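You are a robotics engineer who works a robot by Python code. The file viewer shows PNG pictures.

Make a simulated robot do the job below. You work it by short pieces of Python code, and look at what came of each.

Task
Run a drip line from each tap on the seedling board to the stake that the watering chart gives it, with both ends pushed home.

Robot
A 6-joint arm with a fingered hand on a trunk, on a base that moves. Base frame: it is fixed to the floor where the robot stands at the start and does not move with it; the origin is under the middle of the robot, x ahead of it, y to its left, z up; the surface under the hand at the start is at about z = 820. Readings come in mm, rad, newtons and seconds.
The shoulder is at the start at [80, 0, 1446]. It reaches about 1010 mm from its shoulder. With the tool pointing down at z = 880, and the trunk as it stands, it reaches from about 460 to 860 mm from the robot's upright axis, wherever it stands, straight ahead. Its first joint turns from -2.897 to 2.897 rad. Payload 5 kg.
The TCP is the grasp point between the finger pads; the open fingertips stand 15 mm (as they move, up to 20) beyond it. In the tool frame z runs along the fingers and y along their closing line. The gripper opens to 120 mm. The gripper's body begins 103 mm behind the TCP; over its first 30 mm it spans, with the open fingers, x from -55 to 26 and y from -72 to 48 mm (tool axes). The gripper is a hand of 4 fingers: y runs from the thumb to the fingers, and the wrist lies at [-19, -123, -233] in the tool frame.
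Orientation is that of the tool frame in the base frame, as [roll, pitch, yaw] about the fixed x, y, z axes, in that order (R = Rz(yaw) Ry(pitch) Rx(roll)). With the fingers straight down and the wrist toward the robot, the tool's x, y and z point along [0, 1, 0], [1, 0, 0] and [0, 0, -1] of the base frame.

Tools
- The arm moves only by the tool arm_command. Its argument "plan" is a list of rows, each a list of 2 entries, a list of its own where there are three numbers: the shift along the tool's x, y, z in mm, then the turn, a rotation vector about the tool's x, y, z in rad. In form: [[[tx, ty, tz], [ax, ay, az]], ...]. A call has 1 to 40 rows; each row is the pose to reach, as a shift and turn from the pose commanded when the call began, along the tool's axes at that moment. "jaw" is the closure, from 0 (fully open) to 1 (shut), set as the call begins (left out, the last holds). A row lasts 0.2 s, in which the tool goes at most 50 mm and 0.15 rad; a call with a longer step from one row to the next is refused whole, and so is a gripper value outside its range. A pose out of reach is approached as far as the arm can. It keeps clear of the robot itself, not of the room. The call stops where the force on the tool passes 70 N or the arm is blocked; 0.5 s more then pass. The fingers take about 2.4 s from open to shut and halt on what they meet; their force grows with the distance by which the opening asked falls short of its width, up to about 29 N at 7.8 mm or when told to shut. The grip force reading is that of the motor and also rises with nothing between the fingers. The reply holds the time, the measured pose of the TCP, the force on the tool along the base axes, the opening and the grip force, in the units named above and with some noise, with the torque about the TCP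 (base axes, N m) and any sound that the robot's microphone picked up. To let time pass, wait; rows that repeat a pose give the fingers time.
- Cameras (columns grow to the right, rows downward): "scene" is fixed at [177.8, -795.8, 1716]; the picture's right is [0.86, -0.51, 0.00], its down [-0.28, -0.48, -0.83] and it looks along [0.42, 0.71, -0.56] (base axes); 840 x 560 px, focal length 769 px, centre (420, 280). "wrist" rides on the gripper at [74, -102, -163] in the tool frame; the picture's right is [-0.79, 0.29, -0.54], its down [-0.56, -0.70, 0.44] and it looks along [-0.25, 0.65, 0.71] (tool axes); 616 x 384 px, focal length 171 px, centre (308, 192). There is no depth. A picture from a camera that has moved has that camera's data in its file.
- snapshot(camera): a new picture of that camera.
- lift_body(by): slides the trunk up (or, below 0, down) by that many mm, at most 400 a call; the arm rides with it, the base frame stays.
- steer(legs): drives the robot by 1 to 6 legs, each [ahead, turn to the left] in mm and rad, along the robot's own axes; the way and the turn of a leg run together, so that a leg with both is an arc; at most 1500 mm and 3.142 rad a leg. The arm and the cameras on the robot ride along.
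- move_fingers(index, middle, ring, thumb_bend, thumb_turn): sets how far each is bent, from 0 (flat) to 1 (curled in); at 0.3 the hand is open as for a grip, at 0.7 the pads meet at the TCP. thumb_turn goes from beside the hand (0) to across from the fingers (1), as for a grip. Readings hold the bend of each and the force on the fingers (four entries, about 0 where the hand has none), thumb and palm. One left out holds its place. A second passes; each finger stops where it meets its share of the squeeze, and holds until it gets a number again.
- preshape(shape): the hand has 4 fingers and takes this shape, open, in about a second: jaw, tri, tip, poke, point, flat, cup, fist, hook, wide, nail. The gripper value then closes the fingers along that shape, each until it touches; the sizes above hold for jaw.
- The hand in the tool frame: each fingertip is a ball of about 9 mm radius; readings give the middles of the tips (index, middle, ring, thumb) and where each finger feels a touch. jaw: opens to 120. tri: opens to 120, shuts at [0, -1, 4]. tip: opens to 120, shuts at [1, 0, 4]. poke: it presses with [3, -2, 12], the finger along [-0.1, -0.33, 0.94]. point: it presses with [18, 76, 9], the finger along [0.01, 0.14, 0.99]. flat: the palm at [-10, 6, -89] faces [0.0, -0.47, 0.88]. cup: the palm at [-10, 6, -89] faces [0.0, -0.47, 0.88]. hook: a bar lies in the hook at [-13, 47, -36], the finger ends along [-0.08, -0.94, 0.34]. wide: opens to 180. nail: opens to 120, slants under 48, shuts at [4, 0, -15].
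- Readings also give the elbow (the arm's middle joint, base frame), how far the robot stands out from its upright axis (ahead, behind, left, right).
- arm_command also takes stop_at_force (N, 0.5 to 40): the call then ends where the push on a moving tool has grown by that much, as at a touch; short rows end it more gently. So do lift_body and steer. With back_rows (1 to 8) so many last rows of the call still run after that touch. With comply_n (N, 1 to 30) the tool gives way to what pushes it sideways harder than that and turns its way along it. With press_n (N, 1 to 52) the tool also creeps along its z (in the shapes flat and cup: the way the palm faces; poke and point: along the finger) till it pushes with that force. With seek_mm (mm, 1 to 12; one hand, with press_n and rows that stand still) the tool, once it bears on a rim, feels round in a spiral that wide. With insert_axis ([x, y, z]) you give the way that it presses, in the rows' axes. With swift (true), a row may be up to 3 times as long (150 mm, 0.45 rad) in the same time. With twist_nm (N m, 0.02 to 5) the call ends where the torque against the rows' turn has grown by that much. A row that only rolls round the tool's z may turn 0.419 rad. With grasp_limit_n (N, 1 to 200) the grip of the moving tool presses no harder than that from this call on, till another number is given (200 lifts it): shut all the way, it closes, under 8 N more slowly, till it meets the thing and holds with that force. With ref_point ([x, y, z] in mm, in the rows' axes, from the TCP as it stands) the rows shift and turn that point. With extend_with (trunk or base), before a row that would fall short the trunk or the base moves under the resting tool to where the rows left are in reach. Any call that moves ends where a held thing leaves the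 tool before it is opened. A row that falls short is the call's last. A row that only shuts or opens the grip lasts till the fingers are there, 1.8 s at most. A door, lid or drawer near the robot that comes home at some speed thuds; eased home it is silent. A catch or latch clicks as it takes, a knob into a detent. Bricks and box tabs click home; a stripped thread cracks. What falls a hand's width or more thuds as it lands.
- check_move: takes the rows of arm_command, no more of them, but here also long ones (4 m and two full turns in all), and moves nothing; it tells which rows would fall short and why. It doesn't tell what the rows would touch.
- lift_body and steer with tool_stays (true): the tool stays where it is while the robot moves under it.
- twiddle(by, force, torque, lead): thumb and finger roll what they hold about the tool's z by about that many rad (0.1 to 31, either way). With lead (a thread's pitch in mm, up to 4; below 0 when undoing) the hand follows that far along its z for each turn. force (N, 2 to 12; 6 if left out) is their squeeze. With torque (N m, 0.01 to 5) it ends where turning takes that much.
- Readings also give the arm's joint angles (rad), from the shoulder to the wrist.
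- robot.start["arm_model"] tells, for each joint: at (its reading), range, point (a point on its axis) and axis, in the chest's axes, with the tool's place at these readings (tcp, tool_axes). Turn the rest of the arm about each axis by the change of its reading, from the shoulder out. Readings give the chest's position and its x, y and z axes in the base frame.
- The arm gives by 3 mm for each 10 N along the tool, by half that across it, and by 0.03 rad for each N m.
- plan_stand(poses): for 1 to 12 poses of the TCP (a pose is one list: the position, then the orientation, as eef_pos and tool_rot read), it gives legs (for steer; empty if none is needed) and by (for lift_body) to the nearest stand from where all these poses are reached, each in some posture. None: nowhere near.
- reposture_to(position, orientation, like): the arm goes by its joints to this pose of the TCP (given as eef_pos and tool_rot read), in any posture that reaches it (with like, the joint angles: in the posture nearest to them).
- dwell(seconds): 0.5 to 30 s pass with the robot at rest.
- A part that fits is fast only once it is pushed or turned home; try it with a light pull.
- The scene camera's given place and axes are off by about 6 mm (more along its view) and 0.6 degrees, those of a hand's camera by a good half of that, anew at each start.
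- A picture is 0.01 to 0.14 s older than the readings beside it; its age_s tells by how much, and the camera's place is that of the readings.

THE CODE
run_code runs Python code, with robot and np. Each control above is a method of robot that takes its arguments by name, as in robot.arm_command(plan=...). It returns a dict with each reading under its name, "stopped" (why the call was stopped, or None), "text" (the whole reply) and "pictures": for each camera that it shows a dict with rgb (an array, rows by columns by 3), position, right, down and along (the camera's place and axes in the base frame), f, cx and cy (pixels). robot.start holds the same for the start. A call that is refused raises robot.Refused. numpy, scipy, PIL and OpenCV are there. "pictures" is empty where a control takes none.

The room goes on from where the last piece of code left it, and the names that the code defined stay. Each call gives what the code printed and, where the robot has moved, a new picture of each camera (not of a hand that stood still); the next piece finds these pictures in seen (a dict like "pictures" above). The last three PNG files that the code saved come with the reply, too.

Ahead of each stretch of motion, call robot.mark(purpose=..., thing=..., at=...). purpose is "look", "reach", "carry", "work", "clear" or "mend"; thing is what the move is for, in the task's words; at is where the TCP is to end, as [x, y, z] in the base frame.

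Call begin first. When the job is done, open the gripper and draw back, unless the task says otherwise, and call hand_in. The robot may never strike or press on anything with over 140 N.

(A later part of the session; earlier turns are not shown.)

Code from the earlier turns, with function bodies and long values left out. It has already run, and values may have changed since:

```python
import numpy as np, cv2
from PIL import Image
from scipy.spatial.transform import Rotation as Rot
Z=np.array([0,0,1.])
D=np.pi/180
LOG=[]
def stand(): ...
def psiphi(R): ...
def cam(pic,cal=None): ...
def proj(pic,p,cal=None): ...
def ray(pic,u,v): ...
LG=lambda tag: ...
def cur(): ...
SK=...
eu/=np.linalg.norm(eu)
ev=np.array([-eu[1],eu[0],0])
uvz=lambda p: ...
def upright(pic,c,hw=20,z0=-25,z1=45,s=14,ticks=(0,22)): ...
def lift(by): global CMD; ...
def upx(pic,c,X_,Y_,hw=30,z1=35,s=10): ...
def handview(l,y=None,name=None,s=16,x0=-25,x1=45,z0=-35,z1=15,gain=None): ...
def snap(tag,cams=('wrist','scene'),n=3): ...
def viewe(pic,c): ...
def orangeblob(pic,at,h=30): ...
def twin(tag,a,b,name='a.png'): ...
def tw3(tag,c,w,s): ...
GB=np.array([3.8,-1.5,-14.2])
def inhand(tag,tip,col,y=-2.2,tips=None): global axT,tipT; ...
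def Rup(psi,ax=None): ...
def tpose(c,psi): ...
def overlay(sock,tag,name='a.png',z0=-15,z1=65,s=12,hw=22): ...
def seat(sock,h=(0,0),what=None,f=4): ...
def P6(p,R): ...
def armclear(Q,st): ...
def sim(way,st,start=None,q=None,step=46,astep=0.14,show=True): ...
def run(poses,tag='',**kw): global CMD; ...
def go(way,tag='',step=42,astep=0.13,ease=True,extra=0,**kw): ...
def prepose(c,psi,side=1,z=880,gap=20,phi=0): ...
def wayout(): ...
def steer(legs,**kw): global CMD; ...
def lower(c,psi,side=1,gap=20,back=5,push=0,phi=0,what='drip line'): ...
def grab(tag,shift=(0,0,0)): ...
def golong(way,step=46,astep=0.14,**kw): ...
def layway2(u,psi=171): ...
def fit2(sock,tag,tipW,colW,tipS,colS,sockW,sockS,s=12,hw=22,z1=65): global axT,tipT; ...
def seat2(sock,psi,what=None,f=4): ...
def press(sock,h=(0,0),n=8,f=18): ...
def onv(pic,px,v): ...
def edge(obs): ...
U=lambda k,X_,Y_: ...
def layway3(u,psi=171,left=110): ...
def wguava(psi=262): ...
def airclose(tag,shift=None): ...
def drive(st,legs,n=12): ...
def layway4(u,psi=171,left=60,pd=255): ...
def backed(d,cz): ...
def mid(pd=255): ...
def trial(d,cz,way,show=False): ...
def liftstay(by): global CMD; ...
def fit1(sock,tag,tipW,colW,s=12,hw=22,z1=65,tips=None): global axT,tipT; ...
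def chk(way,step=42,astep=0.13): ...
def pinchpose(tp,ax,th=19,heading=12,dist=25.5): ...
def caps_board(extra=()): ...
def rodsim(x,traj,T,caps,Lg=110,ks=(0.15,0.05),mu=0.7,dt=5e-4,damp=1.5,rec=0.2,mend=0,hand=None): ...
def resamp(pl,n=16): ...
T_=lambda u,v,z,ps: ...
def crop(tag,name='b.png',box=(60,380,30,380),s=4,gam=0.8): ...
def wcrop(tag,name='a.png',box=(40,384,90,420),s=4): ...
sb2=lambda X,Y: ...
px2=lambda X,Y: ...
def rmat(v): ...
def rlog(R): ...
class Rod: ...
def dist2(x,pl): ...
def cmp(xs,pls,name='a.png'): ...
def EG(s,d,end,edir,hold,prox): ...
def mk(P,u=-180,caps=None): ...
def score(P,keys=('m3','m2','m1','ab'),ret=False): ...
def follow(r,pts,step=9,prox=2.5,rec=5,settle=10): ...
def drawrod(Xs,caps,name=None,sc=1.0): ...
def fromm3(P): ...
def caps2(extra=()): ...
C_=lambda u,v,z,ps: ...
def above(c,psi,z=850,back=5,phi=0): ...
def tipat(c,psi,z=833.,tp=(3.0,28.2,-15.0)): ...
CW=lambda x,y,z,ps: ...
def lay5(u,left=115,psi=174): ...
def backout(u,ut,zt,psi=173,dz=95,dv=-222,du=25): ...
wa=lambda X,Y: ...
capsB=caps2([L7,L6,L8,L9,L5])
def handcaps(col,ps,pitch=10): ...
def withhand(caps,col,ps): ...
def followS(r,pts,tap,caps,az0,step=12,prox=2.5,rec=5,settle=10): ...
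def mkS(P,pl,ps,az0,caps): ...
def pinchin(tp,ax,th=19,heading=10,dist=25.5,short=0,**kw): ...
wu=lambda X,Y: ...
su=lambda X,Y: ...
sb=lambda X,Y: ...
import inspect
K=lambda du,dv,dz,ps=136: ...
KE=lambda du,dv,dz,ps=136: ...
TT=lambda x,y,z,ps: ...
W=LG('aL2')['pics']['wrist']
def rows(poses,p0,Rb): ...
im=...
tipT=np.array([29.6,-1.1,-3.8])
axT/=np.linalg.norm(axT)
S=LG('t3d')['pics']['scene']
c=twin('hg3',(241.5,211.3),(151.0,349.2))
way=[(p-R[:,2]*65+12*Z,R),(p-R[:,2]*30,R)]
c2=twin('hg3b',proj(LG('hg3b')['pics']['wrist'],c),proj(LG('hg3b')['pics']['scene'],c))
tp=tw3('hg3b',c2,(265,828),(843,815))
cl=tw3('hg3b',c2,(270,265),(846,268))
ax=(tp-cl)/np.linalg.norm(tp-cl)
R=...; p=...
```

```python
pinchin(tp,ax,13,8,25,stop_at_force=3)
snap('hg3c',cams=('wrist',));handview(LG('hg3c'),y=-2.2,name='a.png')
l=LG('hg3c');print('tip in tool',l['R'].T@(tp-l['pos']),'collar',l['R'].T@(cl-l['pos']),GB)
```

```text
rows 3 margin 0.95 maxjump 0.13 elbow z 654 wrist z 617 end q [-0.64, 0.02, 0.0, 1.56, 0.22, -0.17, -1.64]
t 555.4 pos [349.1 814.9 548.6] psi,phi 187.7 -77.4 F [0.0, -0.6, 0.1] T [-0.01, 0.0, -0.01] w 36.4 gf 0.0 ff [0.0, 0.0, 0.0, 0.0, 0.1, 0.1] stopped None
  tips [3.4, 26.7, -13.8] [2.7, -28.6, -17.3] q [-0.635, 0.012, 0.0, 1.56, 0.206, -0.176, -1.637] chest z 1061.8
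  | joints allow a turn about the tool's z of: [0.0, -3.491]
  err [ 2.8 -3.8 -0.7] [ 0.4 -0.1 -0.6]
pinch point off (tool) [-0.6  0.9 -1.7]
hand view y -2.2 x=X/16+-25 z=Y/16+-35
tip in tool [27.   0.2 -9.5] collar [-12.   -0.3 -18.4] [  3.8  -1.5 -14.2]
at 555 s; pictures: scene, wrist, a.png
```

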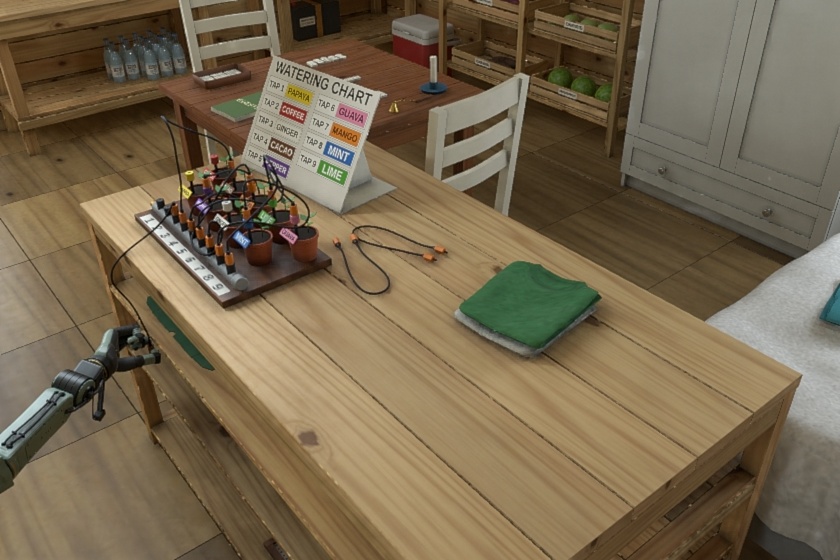

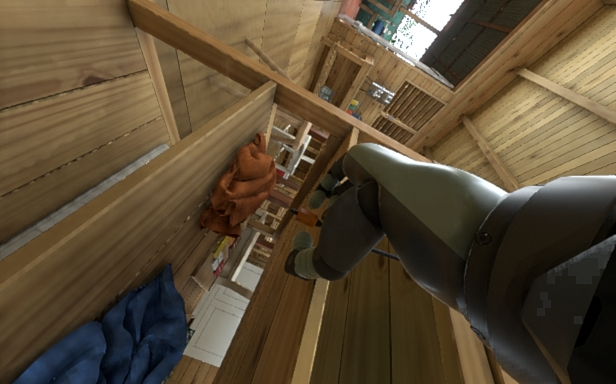

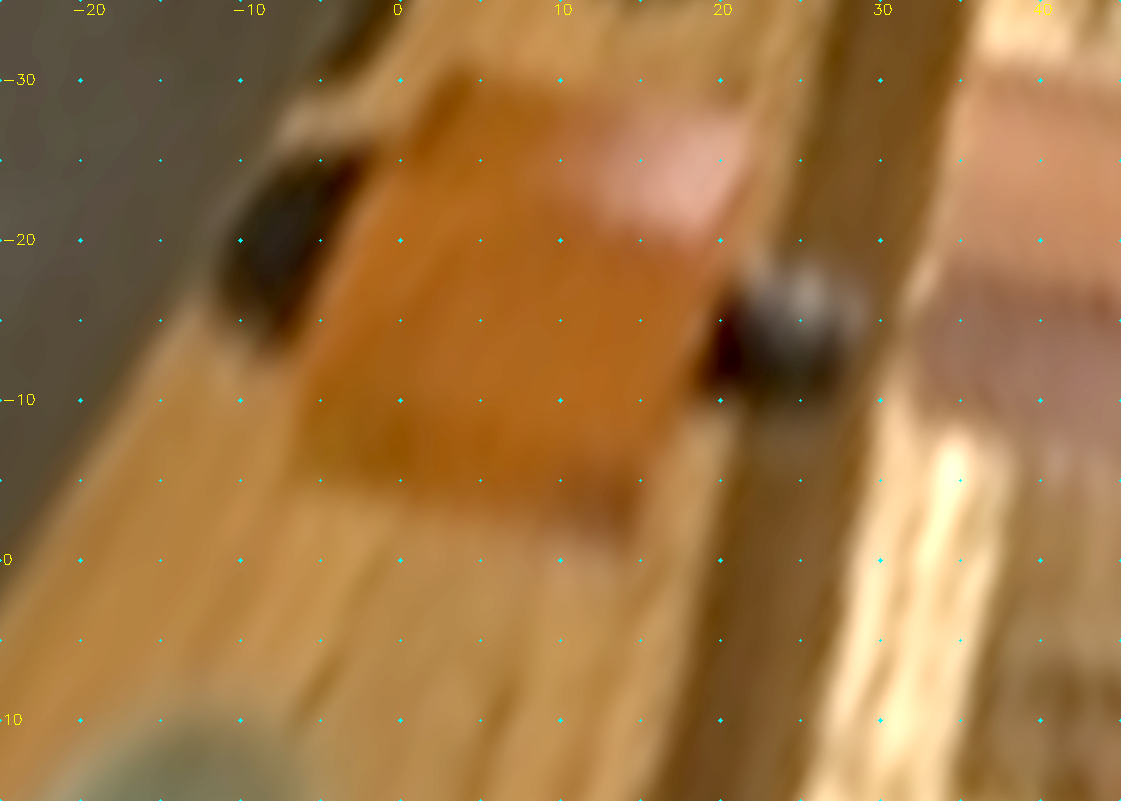

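```python
airclose('hg3d')
```

```text
t 557.3 pos [349.  814.8 548.5] psi,phi 187.7 -77.4 F [0.4, 0.7, 0.5] T [0.01, -0.02, 0.0] w 8.0 gf 6.4 ff [4.6, 0.1, 0.0, 0.0, 4.7, 0.1] stopped None
  tips [5.2, 11.0, -15.9] [2.7, -18.6, -16.9] q [-0.635, 0.012, 0.0, 1.562, 0.204, -0.176, -1.637] chest z 1061.8
  | mean force: [0.11, 0.1, 0.05]
  | touch: [[4.8, 3.6, -16.2], -, -, [4.0, -10.3, -15.5]]
  | joints allow a turn about the tool's z of: [0.0, -3.491]
t 558.1 pos [349.  814.8 548.5] psi,phi 187.7 -77.4 F [0.7, 0.0, 0.3] T [-0.03, 0.0, -0.01] w 6.1 gf 28.8 ff [25.9, 0.0, 0.0, 0.0, 25.9, 0.1] stopped None
  tips [4.9, 8.6, -14.9] [2.7, -15.6, -17.3] q [-0.635, 0.012, 0.0, 1.562, 0.204, -0.176, -1.637] chest z 1061.8
  | mean force: [-0.16, 0.06, 0.33]
  | touch: [[5.1, 4.2, -16.3], -, -, [2.9, -9.5, -15.6]]
  | joints allow a turn about the tool's z of: [0.0, -3.491]
hand view y -2.2 x=X/16+-25 z=Y/16+-35
at 558 s; pictures: scene, wrist, a.png
```

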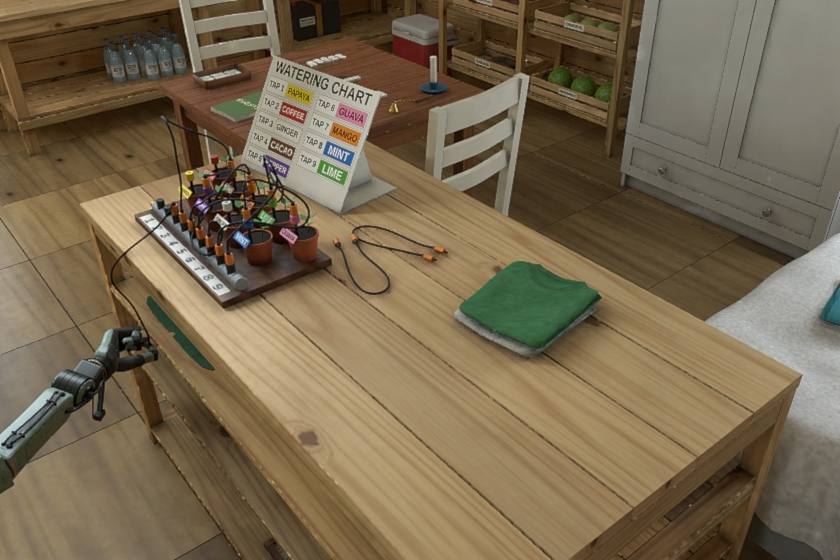

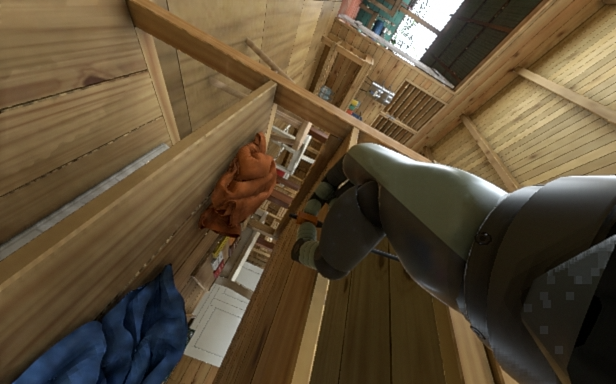

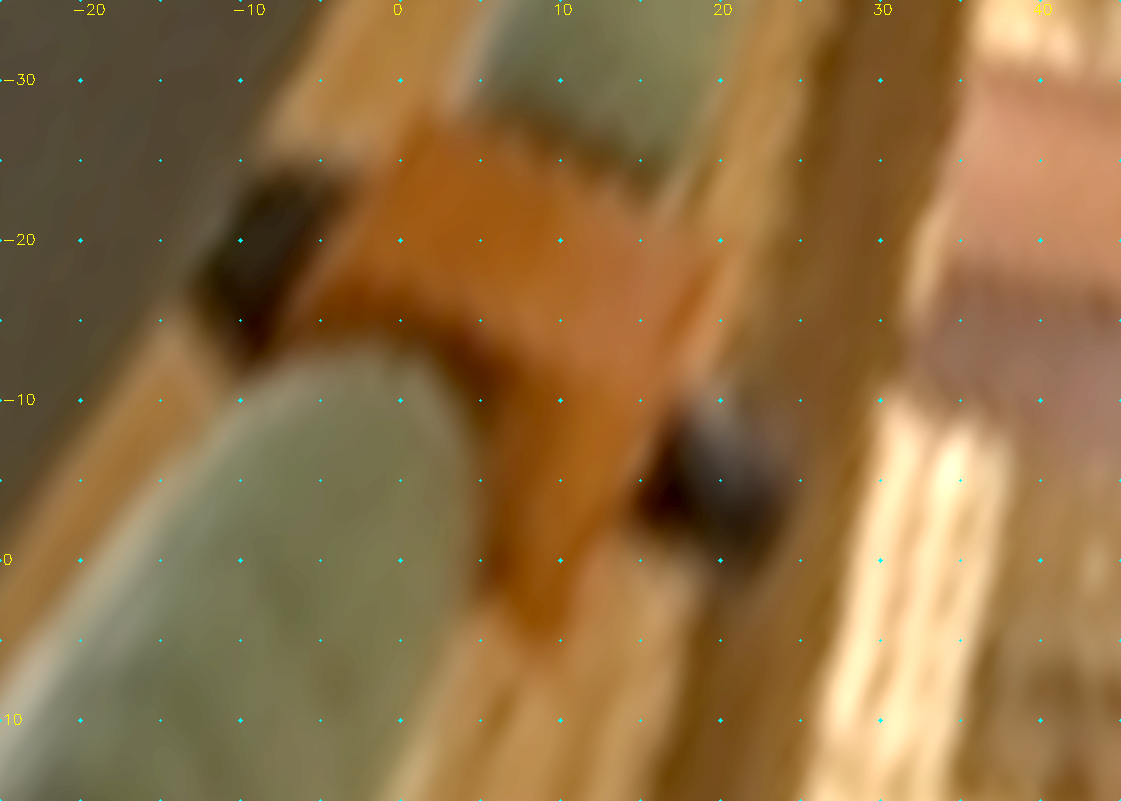

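```python
inhand('hg3d',(24.3,-3.5),(-11,-20))
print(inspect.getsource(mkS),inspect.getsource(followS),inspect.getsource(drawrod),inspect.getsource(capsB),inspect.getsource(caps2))
S=LG('hg3b')['pics']['scene'];im=upright(S,SK['ginger'],hw=110,z0=-80,z1=110,s=5,ticks=(0,));Image.fromarray((255*(im/220.).clip(0,1)**0.7).astype(np.uint8)).save('a.png')
W=LG('r4')['pics']['wrist'];im=upright(W,SK['ginger'],hw=110,z0=-80,z1=110,s=5,ticks=(0,));Image.fromarray((255*(im/220.).clip(0,1)**0.7).astype(np.uint8)).save('b.png')
W=LG('up3')['pics']['wrist'];im=upright(W,SK['ginger'],hw=110,z0=-80,z1=110,s=5,ticks=(0,));Image.fromarray((255*(im/220.).clip(0,1)**0.7).astype(np.uint8)).save('c.png')
```

```text
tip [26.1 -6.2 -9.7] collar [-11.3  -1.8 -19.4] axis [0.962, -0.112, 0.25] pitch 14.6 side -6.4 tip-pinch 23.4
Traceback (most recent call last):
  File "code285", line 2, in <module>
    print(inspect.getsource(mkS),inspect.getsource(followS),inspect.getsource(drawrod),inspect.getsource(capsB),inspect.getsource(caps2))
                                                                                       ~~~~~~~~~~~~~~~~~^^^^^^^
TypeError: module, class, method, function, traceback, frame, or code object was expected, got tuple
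at 558 s; pictures: none, as the robot has not moved
```

```python
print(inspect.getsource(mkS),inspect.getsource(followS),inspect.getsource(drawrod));print([np.shape(x) for x in capsB],type(caps2))
S=LG('hg3b')['pics']['scene'];im=upright(S,SK['ginger'],hw=110,z0=-80,z1=110,s=5,ticks=(0,));Image.fromarray((255*(im/220.).clip(0,1)**0.7).astype(np.uint8)).save('a.png')
W=LG('r4')['pics']['wrist'];im=upright(W,SK['ginger'],hw=110,z0=-80,z1=110,s=5,ticks=(0,));Image.fromarray((255*(im/220.).clip(0,1)**0.7).astype(np.uint8)).save('b.png')
W=LG('up3')['pics']['wrist'];im=upright(W,SK['ginger'],hw=110,z0=-80,z1=110,s=5,ticks=(0,));Image.fromarray((255*(im/220.).clip(0,1)**0.7).astype(np.uint8)).save('c.png')
print(uvz(cam(W)[0]),uvz(cam(LG('r4')['pics']['wrist'])[0]))
```

```text
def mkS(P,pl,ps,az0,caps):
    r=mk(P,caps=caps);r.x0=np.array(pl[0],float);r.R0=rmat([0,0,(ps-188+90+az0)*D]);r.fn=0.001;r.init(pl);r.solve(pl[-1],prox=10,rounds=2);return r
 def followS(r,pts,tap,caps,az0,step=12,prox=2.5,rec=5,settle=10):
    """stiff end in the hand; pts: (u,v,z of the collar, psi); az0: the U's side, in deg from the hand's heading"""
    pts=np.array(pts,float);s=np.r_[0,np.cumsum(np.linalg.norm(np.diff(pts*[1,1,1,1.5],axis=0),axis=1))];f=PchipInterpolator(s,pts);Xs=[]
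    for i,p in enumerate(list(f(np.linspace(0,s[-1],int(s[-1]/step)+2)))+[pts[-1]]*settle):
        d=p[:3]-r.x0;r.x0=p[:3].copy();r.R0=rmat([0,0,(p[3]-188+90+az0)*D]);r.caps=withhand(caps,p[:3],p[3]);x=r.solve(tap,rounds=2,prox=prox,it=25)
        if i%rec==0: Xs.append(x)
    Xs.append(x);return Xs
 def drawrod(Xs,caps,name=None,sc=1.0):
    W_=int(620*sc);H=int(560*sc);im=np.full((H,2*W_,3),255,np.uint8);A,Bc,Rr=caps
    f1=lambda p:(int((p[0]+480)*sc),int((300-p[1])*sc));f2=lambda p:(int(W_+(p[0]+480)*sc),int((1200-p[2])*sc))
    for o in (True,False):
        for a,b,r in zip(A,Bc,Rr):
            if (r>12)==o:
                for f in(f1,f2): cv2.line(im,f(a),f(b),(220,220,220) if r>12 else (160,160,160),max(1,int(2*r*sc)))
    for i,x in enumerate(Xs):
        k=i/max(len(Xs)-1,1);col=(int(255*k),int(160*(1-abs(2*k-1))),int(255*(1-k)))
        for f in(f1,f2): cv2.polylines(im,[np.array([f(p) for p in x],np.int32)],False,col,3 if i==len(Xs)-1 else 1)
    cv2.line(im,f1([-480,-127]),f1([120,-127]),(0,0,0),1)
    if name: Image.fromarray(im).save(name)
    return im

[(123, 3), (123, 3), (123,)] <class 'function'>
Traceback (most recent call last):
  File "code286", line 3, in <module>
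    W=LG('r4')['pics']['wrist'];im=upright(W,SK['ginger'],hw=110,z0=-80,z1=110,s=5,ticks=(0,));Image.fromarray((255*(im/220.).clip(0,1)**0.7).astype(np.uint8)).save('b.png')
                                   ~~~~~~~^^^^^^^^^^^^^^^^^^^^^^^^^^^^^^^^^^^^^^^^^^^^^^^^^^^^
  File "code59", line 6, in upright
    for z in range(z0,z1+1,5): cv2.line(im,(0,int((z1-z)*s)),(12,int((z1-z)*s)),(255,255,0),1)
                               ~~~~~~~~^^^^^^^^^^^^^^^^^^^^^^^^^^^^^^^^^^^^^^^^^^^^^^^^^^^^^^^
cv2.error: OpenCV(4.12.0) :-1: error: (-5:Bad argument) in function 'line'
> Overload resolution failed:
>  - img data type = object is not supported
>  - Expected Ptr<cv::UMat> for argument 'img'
at 558 s; pictures: a.png
```

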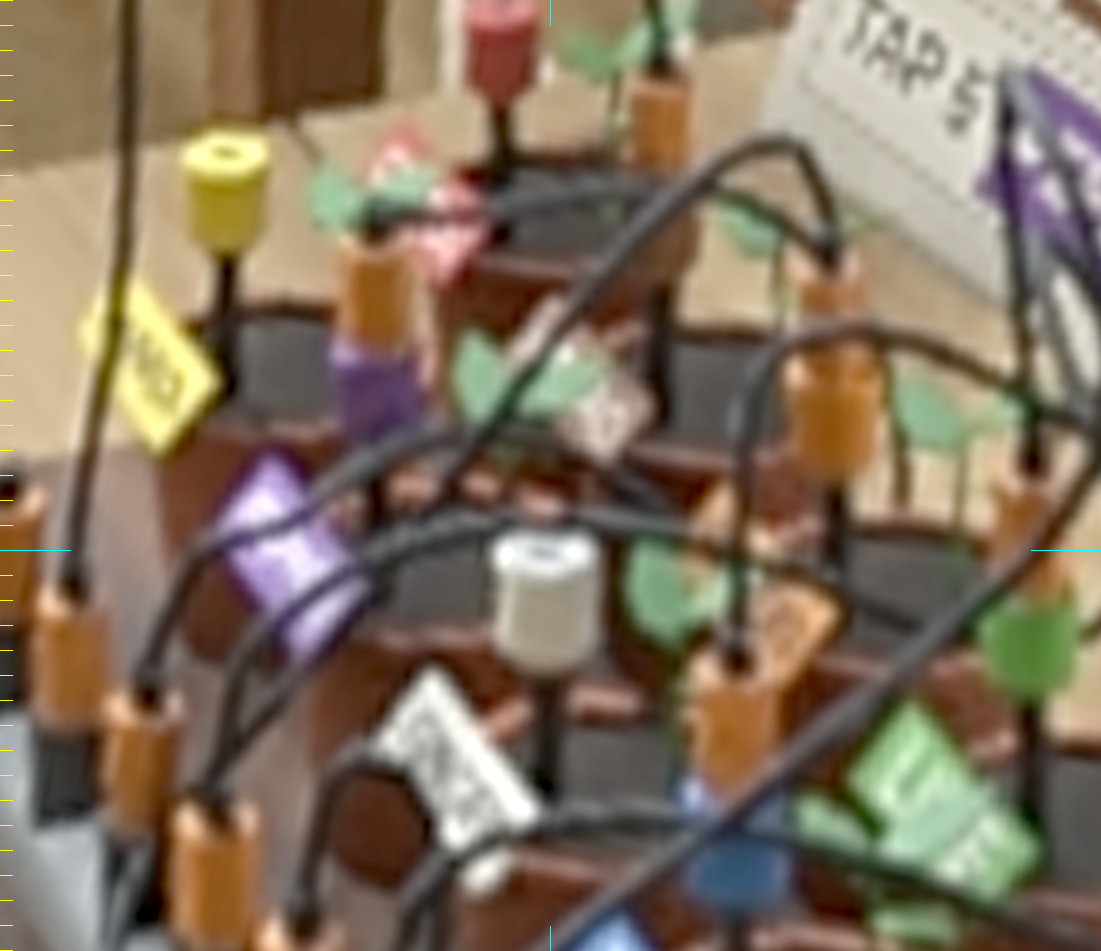

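```python
print([(l['tag'],[k for k,p in l['pics'].items() if p.get('rgb') is not None and getattr(p['rgb'],'ndim',0)==3]) for l in LOG[-22:]])
for tg,nm in(('t3a','b.png'),('up3','c.png')):
    try:
        W=LG(tg)['pics']['wrist'];im=upright(W,SK['ginger'],hw=110,z0=-80,z1=110,s=5,ticks=(0,));Image.fromarray((255*(im/220.).clip(0,1)**0.7).astype(np.uint8)).save(nm);print(tg,uvz(cam(W)[0]))
    except Exception as ex: print(tg,ex)
```

```text
[('abcac', ['wrist', 'scene']), ('abcac2', ['wrist', 'scene']), ('nud0', ['wrist', 'scene']), ('nud1', ['wrist', 'scene']), ('nud2', ['wrist', 'scene']), ('incac', ['wrist', 'scene']), ('pcac', ['wrist', 'scene']), ('tb', ['scene']), ('r4', ['wrist', 'scene']), ('aL', ['wrist']), ('aL2', ['wrist']), ('aL3', ['wrist']), ('gL', ['wrist']), ('up3', ['wrist', 'scene']), ('t3a', ['wrist', 'scene']), ('t3b', ['wrist', 'scene']), ('t3c', ['wrist', 'scene']), ('t3d', ['wrist', 'scene']), ('hg3', ['wrist', 'scene']), ('hg3b', ['wrist', 'scene']), ('hg3c', ['wrist']), ('hg3d', ['wrist'])]
t3a OpenCV(4.12.0) :-1: error: (-5:Bad argument) in function 'line'
> Overload resolution failed:
>  - img data type = object is not supported
>  - Expected Ptr<cv::UMat> for argument 'img'

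up3 [ 346.3  -62.2 1230.2]
at 558 s; pictures: c.png
```

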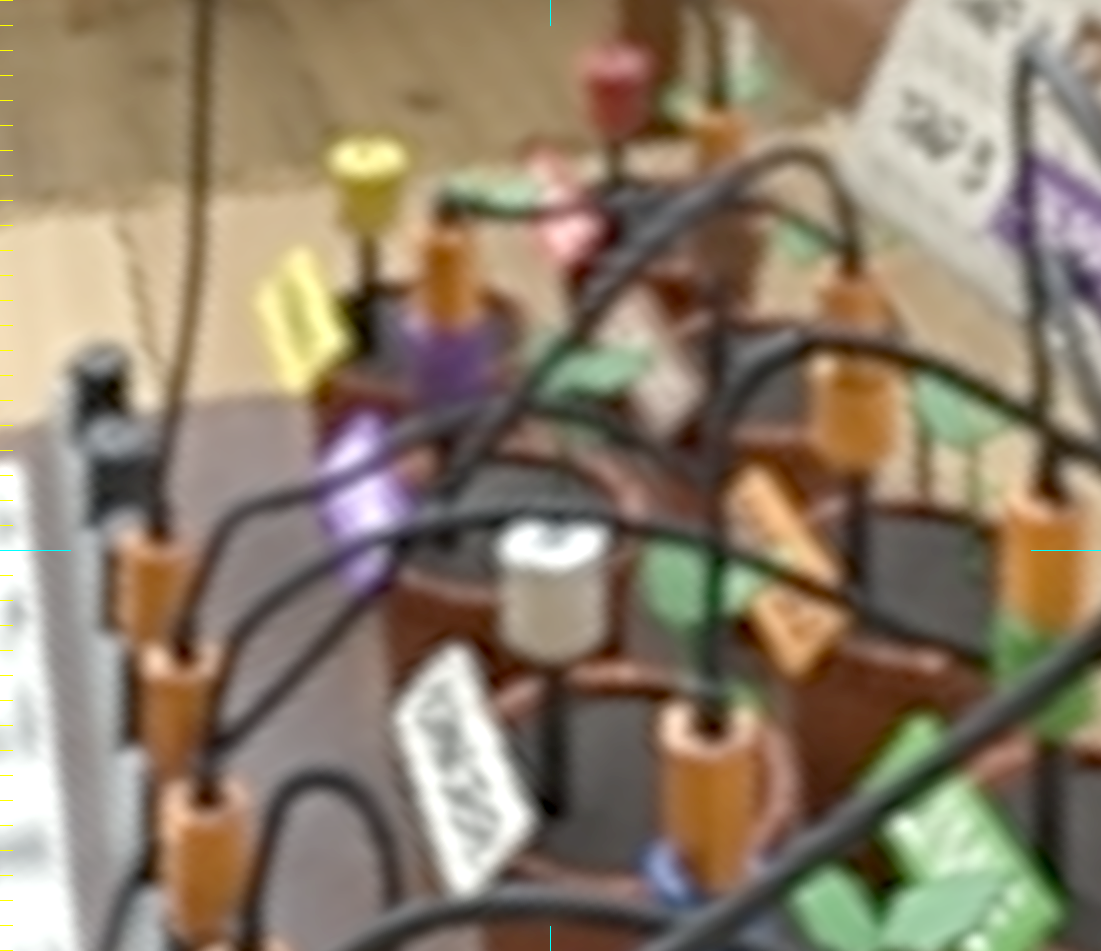

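```python
def vcam(pic,c,hw=80,z0=-60,z1=80,s=6):
    e,d=viewe(pic,c);xs=np.arange(int(2*hw*s))/s-hw;zs=z1-np.arange(int((z1-z0)*s))/s
    Zz,X=np.meshgrid(zs,xs,indexing='ij');Pw=c+X[...,None]*e+Zz[...,None]*Z
    uv=proj(pic,Pw);im=cv2.remap(pic['rgb'].astype(np.uint8),uv[...,0].astype(np.float32),uv[...,1].astype(np.float32),cv2.INTER_CUBIC)
    return (255*(im/220.).clip(0,1)**0.7).astype(np.uint8)
for tg,nm in(('t3a','a.png'),('r4','b.png'),('t4a','c.png')):
    W=LG(tg)['pics']['wrist'];print(tg,uvz(cam(W)[0]));Image.fromarray(vcam(W,SK['ginger'])).save(nm)
```

```text
t3a [-207.9 -185.1  856.8]
r4 [-416.7 -146.5  988.5]
t4a [-164.  -180.7  852.3]
at 558 s; pictures: a.png, b.png, c.png
```

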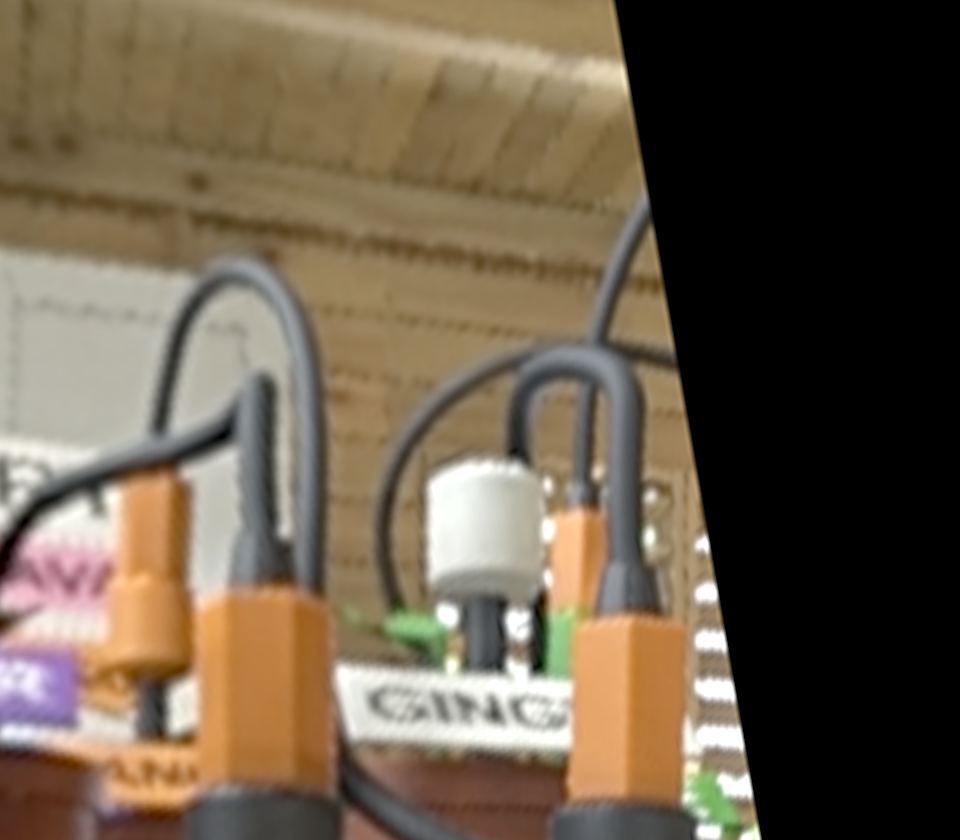

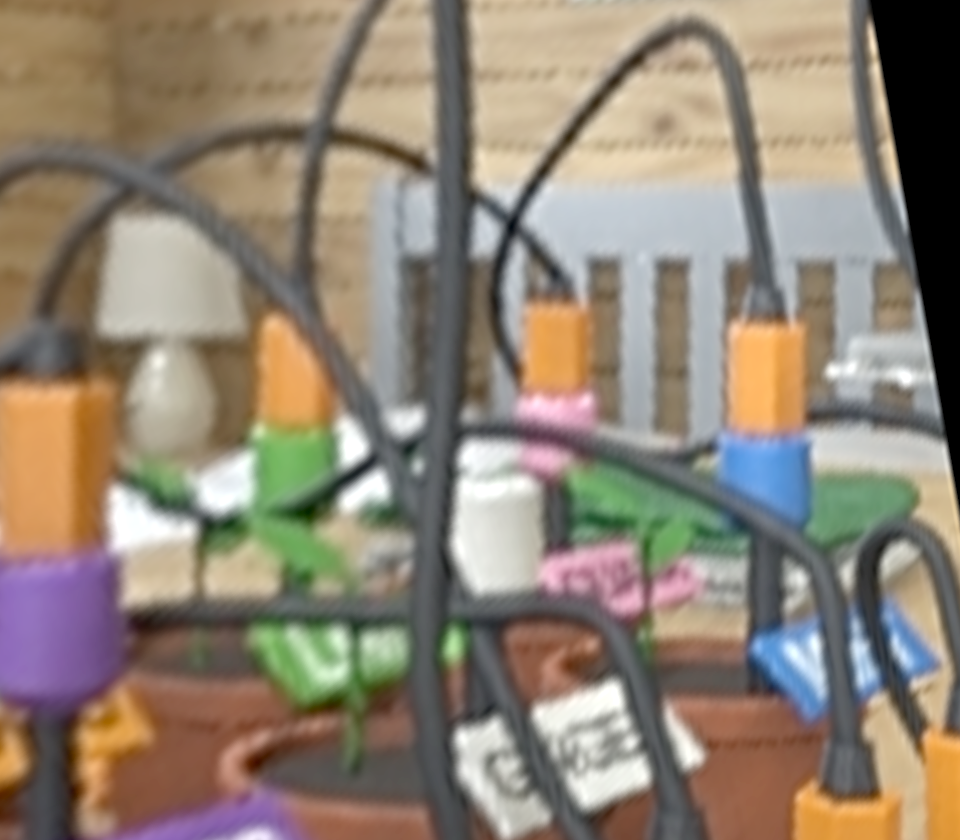

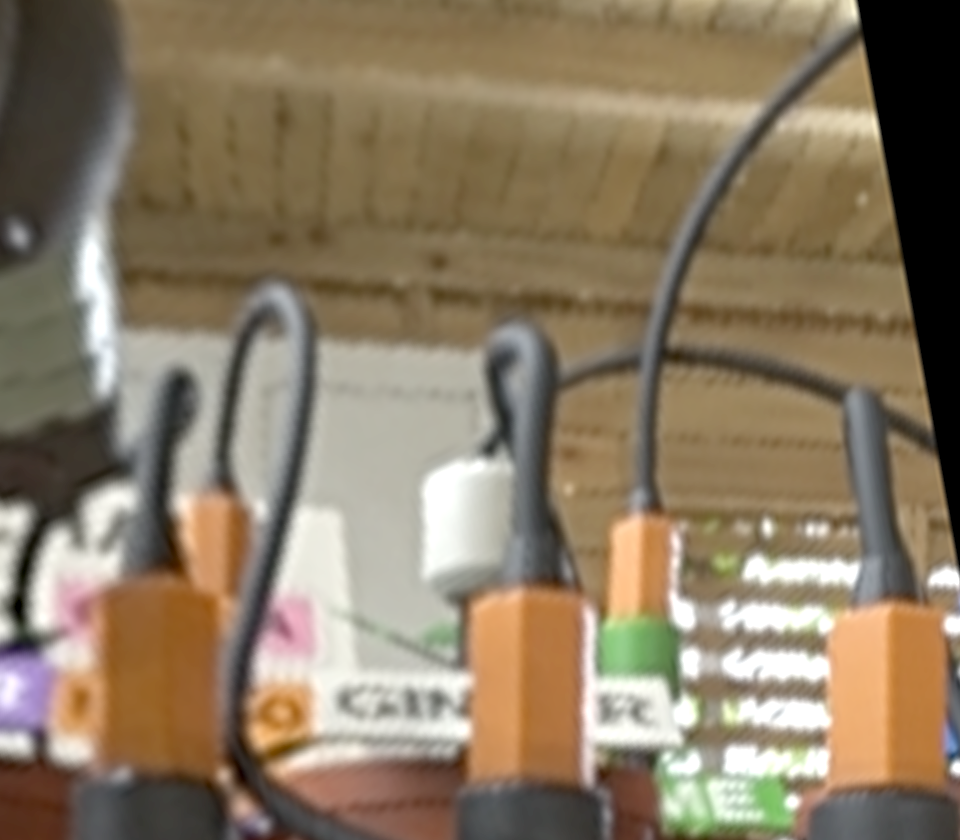

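```python
p,R=cur();w1=[(p-R[:,2]*25,R),(p-R[:,2]*55+6*Z,R)]
t1=sim(w1,stand());s=stand();s2=(s[0],s[1],s[2],s[3]+150)
g=uvz(SK['ginger']);print(g)
w2=[C_(-278,-195,880,188),C_(-232,-155,1005,188),C_(-165,-60,1045,188),C_(-148,40,1032,188),T_(g[0]-12,g[1],g[2]+20,188)]
t2=sim(w2,s2,start=(w1[-1][0]+150*Z,R),q=t1['q']);print(np.round(t2['Q'][::2],2));print(psiphi(w2[-1][1]))
```

```text
rows 2 margin 0.84 maxjump 0.26 elbow z 653 wrist z 623 end q [-0.73, -0.09, 0.0, 1.73, -0.25, -0.24, -1.18]
   clearance 179 [-161. -361.  623.]
[-132.8   69.   944.6]
rows 14 margin 0.23 maxjump 0.14 elbow z 803 wrist z 806 end q [-0.17, 0.49, 0.0, 1.75, 0.66, -0.94, -1.83]
   clearance 88 [ -17. -136. 1051.]
[[-0.7 -0.1  0.   1.8 -0.2 -0.3 -1.2]
 [-0.7 -0.1  0.   2.  -0.1 -0.5 -1.2]
 [-0.7 -0.   0.   2.2 -0.  -0.8 -1.3]
 [-0.6  0.1  0.   2.3  0.1 -1.  -1.4]
 [-0.4  0.2  0.   2.3  0.4 -1.1 -1.5]
 [-0.2  0.4  0.   2.1  0.5 -1.1 -1.6]
 [-0.2  0.5  0.   1.8  0.6 -1.  -1.8]]
(np.float64(188.0), np.float64(-75.50817566793296))
at 558 s; pictures: none, as the robot has not moved
```

```python
robot.mark(purpose='carry',thing='drip line 3 to the ginger stake',at=[float(v) for v in w2[-1][0]])
go(w1,step=25,jaw=1,grasp_limit_n=200)
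lift(150)
r=chk(w2)
if 'every row' in r['text']:
    go(w2,step=40,jaw=1,grasp_limit_n=200)
    snap('abg');overlay('ginger','abg');crop('abg','b.png',box=(60,330,60,360),s=3.5 if False else 4)
    Image.fromarray(vcam(LG('abg')['pics']['wrist'],SK['ginger'])).save('c.png')
```

```text
rows 4 margin 0.84 maxjump 0.17 elbow z 653 wrist z 619 end q [-0.73, -0.09, 0.0, 1.73, -0.25, -0.24, -1.18]
t 559.4 pos [297.5 803.6 565.6] psi,phi 187.7 -77.5 F [0.1, 1.0, -0.1] T [-0.03, 0.0, -0.03] w 5.6 gf 29.4 ff [25.9, 0.1, 0.0, 0.0, 25.8, 0.1] stopped None
  tips [4.9, 8.6, -14.9] [2.7, -15.6, -17.3] q [-0.717, -0.096, 0.0, 1.73, -0.195, -0.244, -1.241] chest z 1061.8
  | touch: [[5.0, 3.9, -15.9], -, -, [2.3, -10.4, -15.3]]
  | joints allow a turn about the tool's z of: [0.0, -2.967]
  err [ 2.5 -3.4 -0.5] [ 0.1  0.  -0.8]
t 561.8 pos [298.9 803.8 713.6] psi,phi 187.7 -77.6 F [0.0, 0.7, -0.2] T [-0.03, 0.02, -0.03] w 5.7 gf 29.3 ff [26.4, 0.0, 0.1, 0.0, 26.3, 0.1] stopped None
  tips [4.9, 8.6, -14.9] [2.6, -16.8, -16.8] q [-0.717, -0.096, 0.0, 1.728, -0.197, -0.243, -1.239] chest z 1212.6
  | touch: [[4.9, 4.7, -16.5], -, -, [3.9, -10.3, -16.3]]
every row is in reach
fingertips at the last pose, as now bent (base frame): [[545.0, 712.0, 988.0], [499.0, 691.0, 1015.0], [498.0, 686.0, 1038.0], [547.0, 686.0, 987.0]]
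rows 15 margin 0.23 maxjump 0.13 elbow z 804 wrist z 805 end q [-0.17, 0.49, 0.0, 1.75, 0.66, -0.94, -1.83]
t 565.2 pos [561.2 704.3 987.9] psi,phi 187.8 -75.3 F [0.1, -0.3, 0.3] T [0.01, 0.04, -0.01] w 4.7 gf 28.9 ff [26.9, 0.0, 0.1, 0.0, 26.7, 0.0] stopped None
  tips [5.6, 9.6, -14.7] [0.6, -15.9, -16.5] q [-0.168, 0.496, 0.0, 1.745, 0.656, -0.944, -1.836] chest z 1212.6
  | touch: [[4.4, 3.4, -14.8], -, -, [2.1, -10.3, -15.9]]
  | joints allow a turn about the tool's z of: [0.873, -1.745]
  err [ 1.6 -3.6 -0.1] [ 0.3  0.2 -0.4]
at 565 s; pictures: scene, wrist, a.png, b.png, c.png
```

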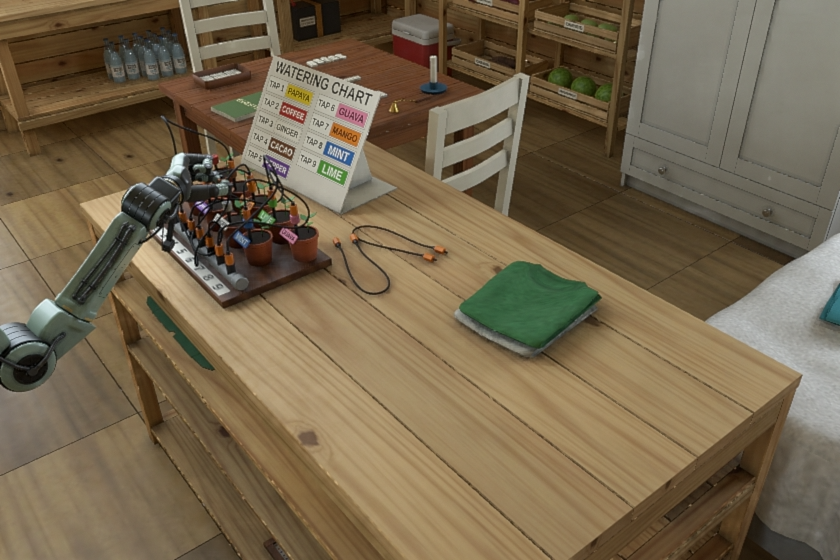

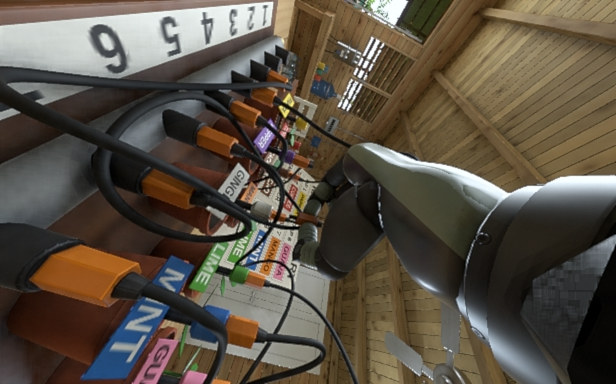

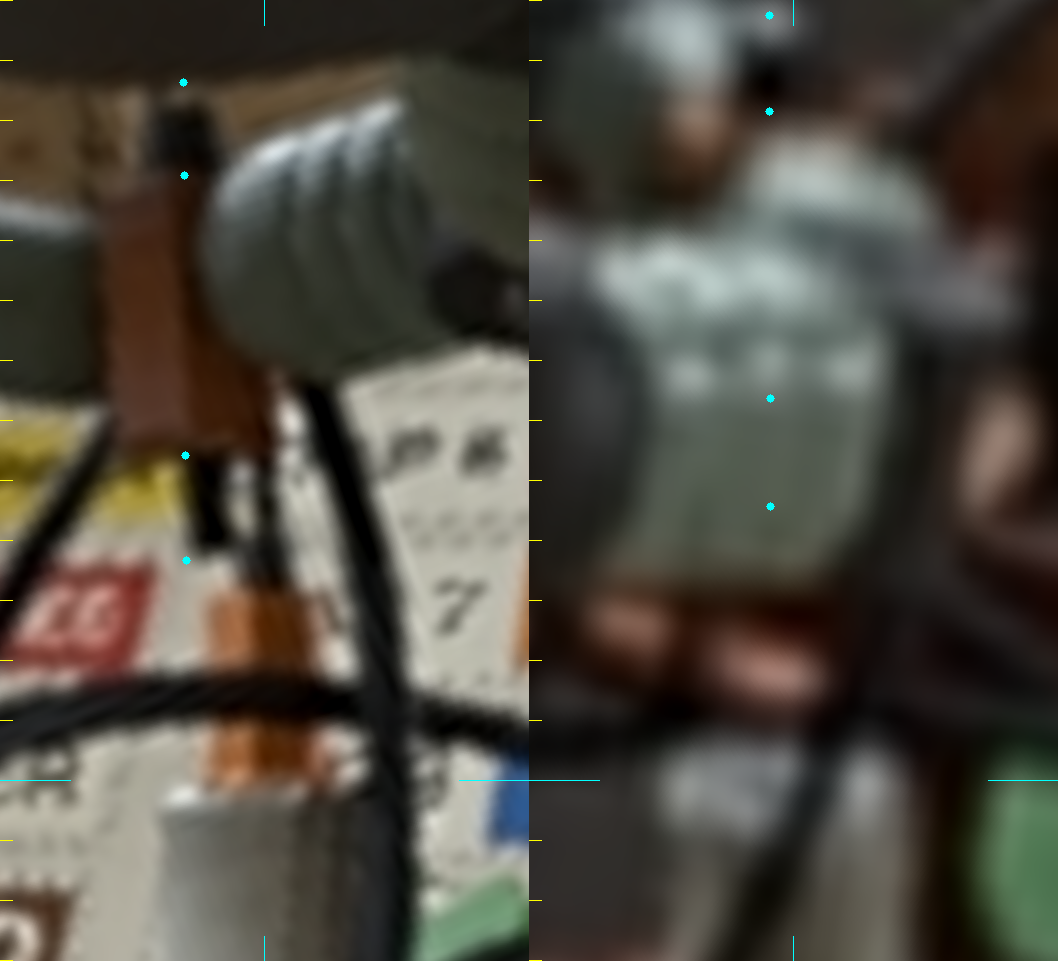

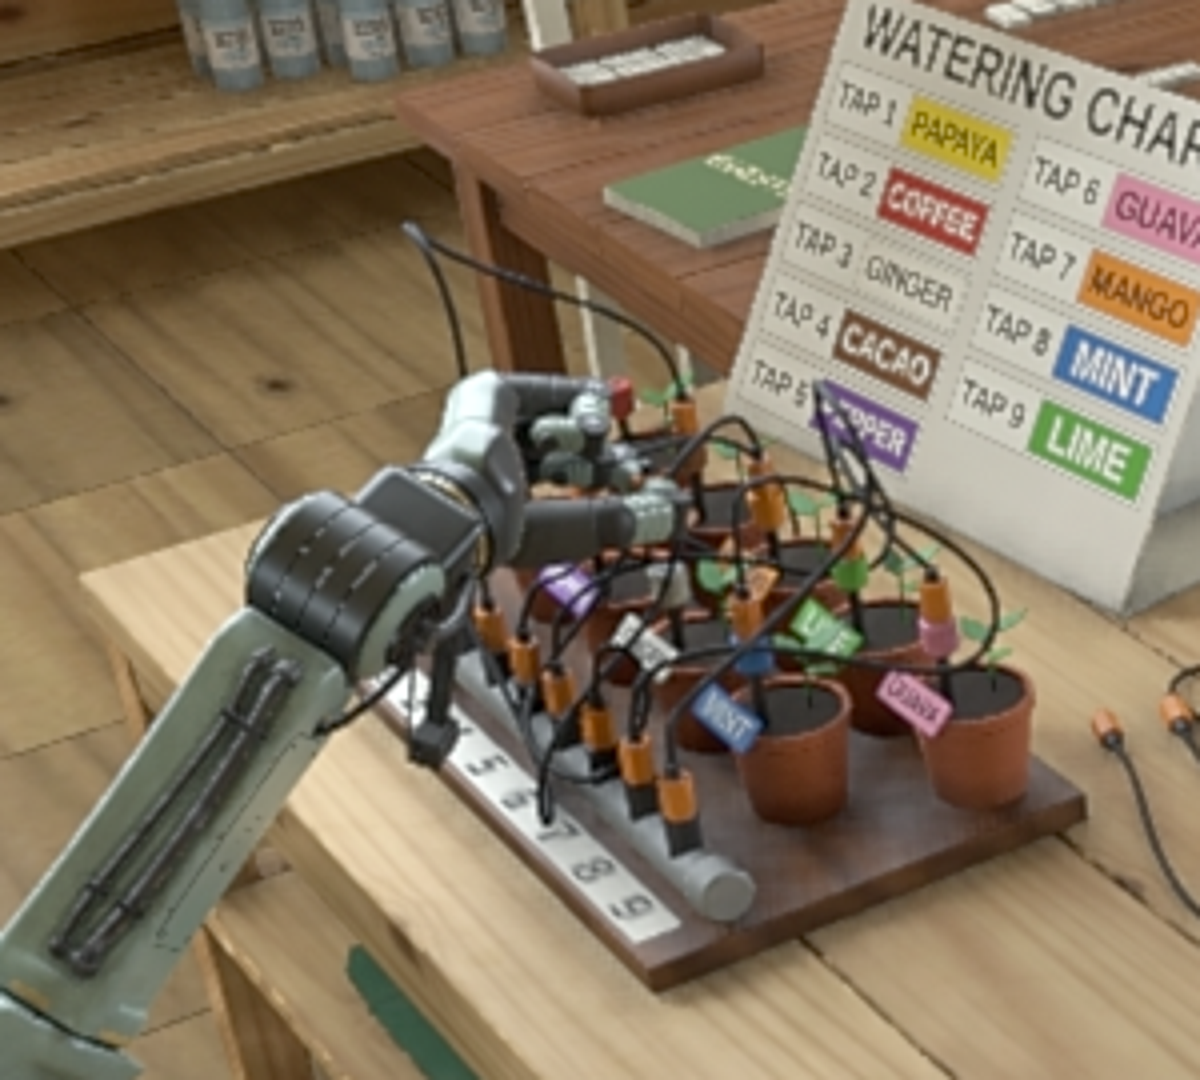

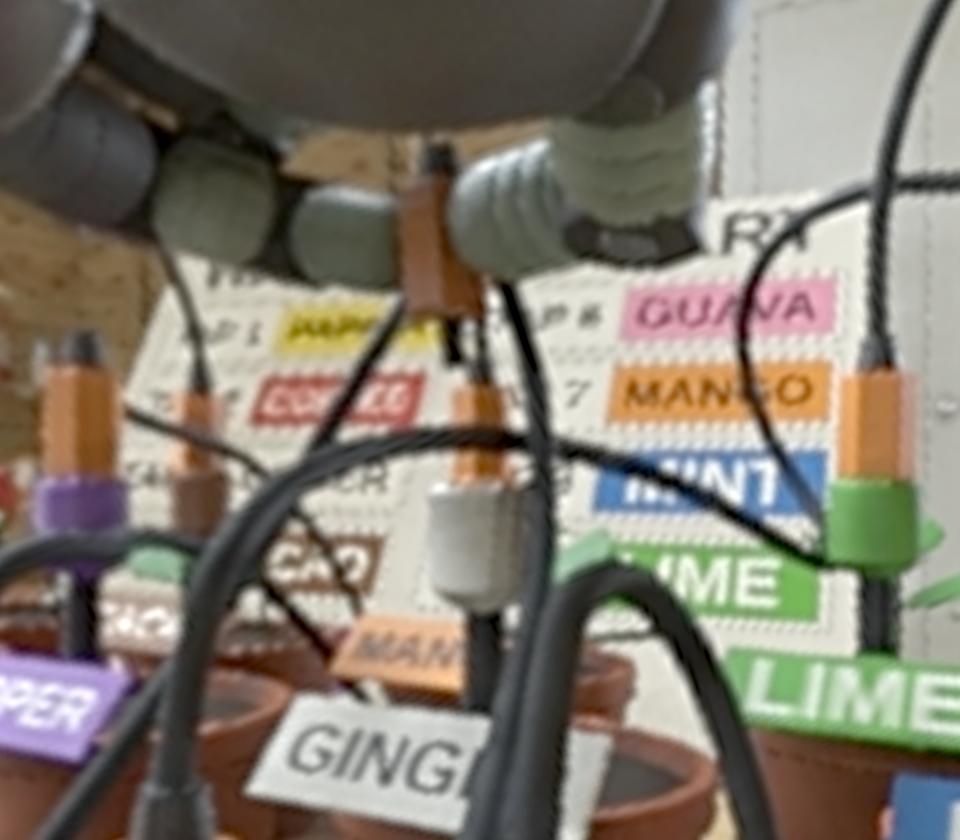

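```python
def fity(sock,tag,tipW,colW,yt,yc,s=12,hw=22,z1=65):
    global tipT,axT
    l=LG(tag);pic=l['pics']['wrist'];out=[]
    for w,yy in ((tipW,yt),(colW,yc)):
        _,x,y=upx(pic,SK[sock],w[0],w[1],hw,z1,s);o,d=ray(pic,x,y);o=l['R'].T@(o-l['pos']);d=l['R'].T@d
        out.append(o+d*((yy-o[1])/d[1]))
    tipT=out[0];axT=(out[0]-out[1])/np.linalg.norm(out[0]-out[1]);ax=l['R']@axT
    print('tip off uvz',uvz(l['pos']+l['R']@tipT)-uvz(SK[sock]),'lean %.1f'%(np.arccos(-ax[2])/D),'tipT',tipT,'top',out[1],'pitch %.1f side %.1f'%(np.arctan2(axT[2],axT[0])/D,np.arcsin(axT[1])/D))
fit1('ginger','abg',(212,548),(180,105))
fity('ginger','abg',(212,548),(180,105),-4.3,-2.8)
overlay('ginger','abg')
def KT(sock,du,dv,dz,gam,psi,e=(0,0,0)):
    R=Rot.from_rotvec(ev*gam*D).as_matrix()@Rup(psi);return SK[sock]+du*eu+dv*ev+dz*Z-R@tipT-np.array(e),R
way=[KT('ginger',-14,0,14,10,188),KT('ginger',-14,0,3,22,188),KT('ginger',-9,0,1.2,22,188),KT('ginger',0,0,1,22,188)]
t=sim(way,stand(),step=8,astep=0.08);print([np.round(uvz(p+R_@[74,-102,-163])).tolist() for p,R_ in way]);chk(way,8,0.08)
```

```text
tip off [ 1.6  6.8 19.8] lean 6.0 tipT [24.6 -7.8 -8.8] pitch 13.1 side -11.7
tip off uvz [-10.    8.5  20.4] lean 14.5 tipT [22.9 -4.3 -3.1] top [-10.3  -2.8 -21.4] pitch 28.8 side -2.3
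rows 10 margin 0.82 maxjump 0.07 elbow z 875 wrist z 1032 end q [-0.07, 0.5, 0.0, 1.66, 0.94, -0.99, -1.67]
   clearance 57 [  36. -112. 1032.]
[[-44.0, -96.0, 969.0], [-44.0, -96.0, 937.0], [-39.0, -96.0, 935.0], [-30.0, -96.0, 935.0]]
every row is in reach
fingertips at the last pose, as now bent (base frame): [[545.0, 691.0, 970.0], [510.0, 658.0, 1002.0], [515.0, 648.0, 1023.0], [549.0, 666.0, 964.0]]
at 565 s; pictures: scene, wrist, a.png
```

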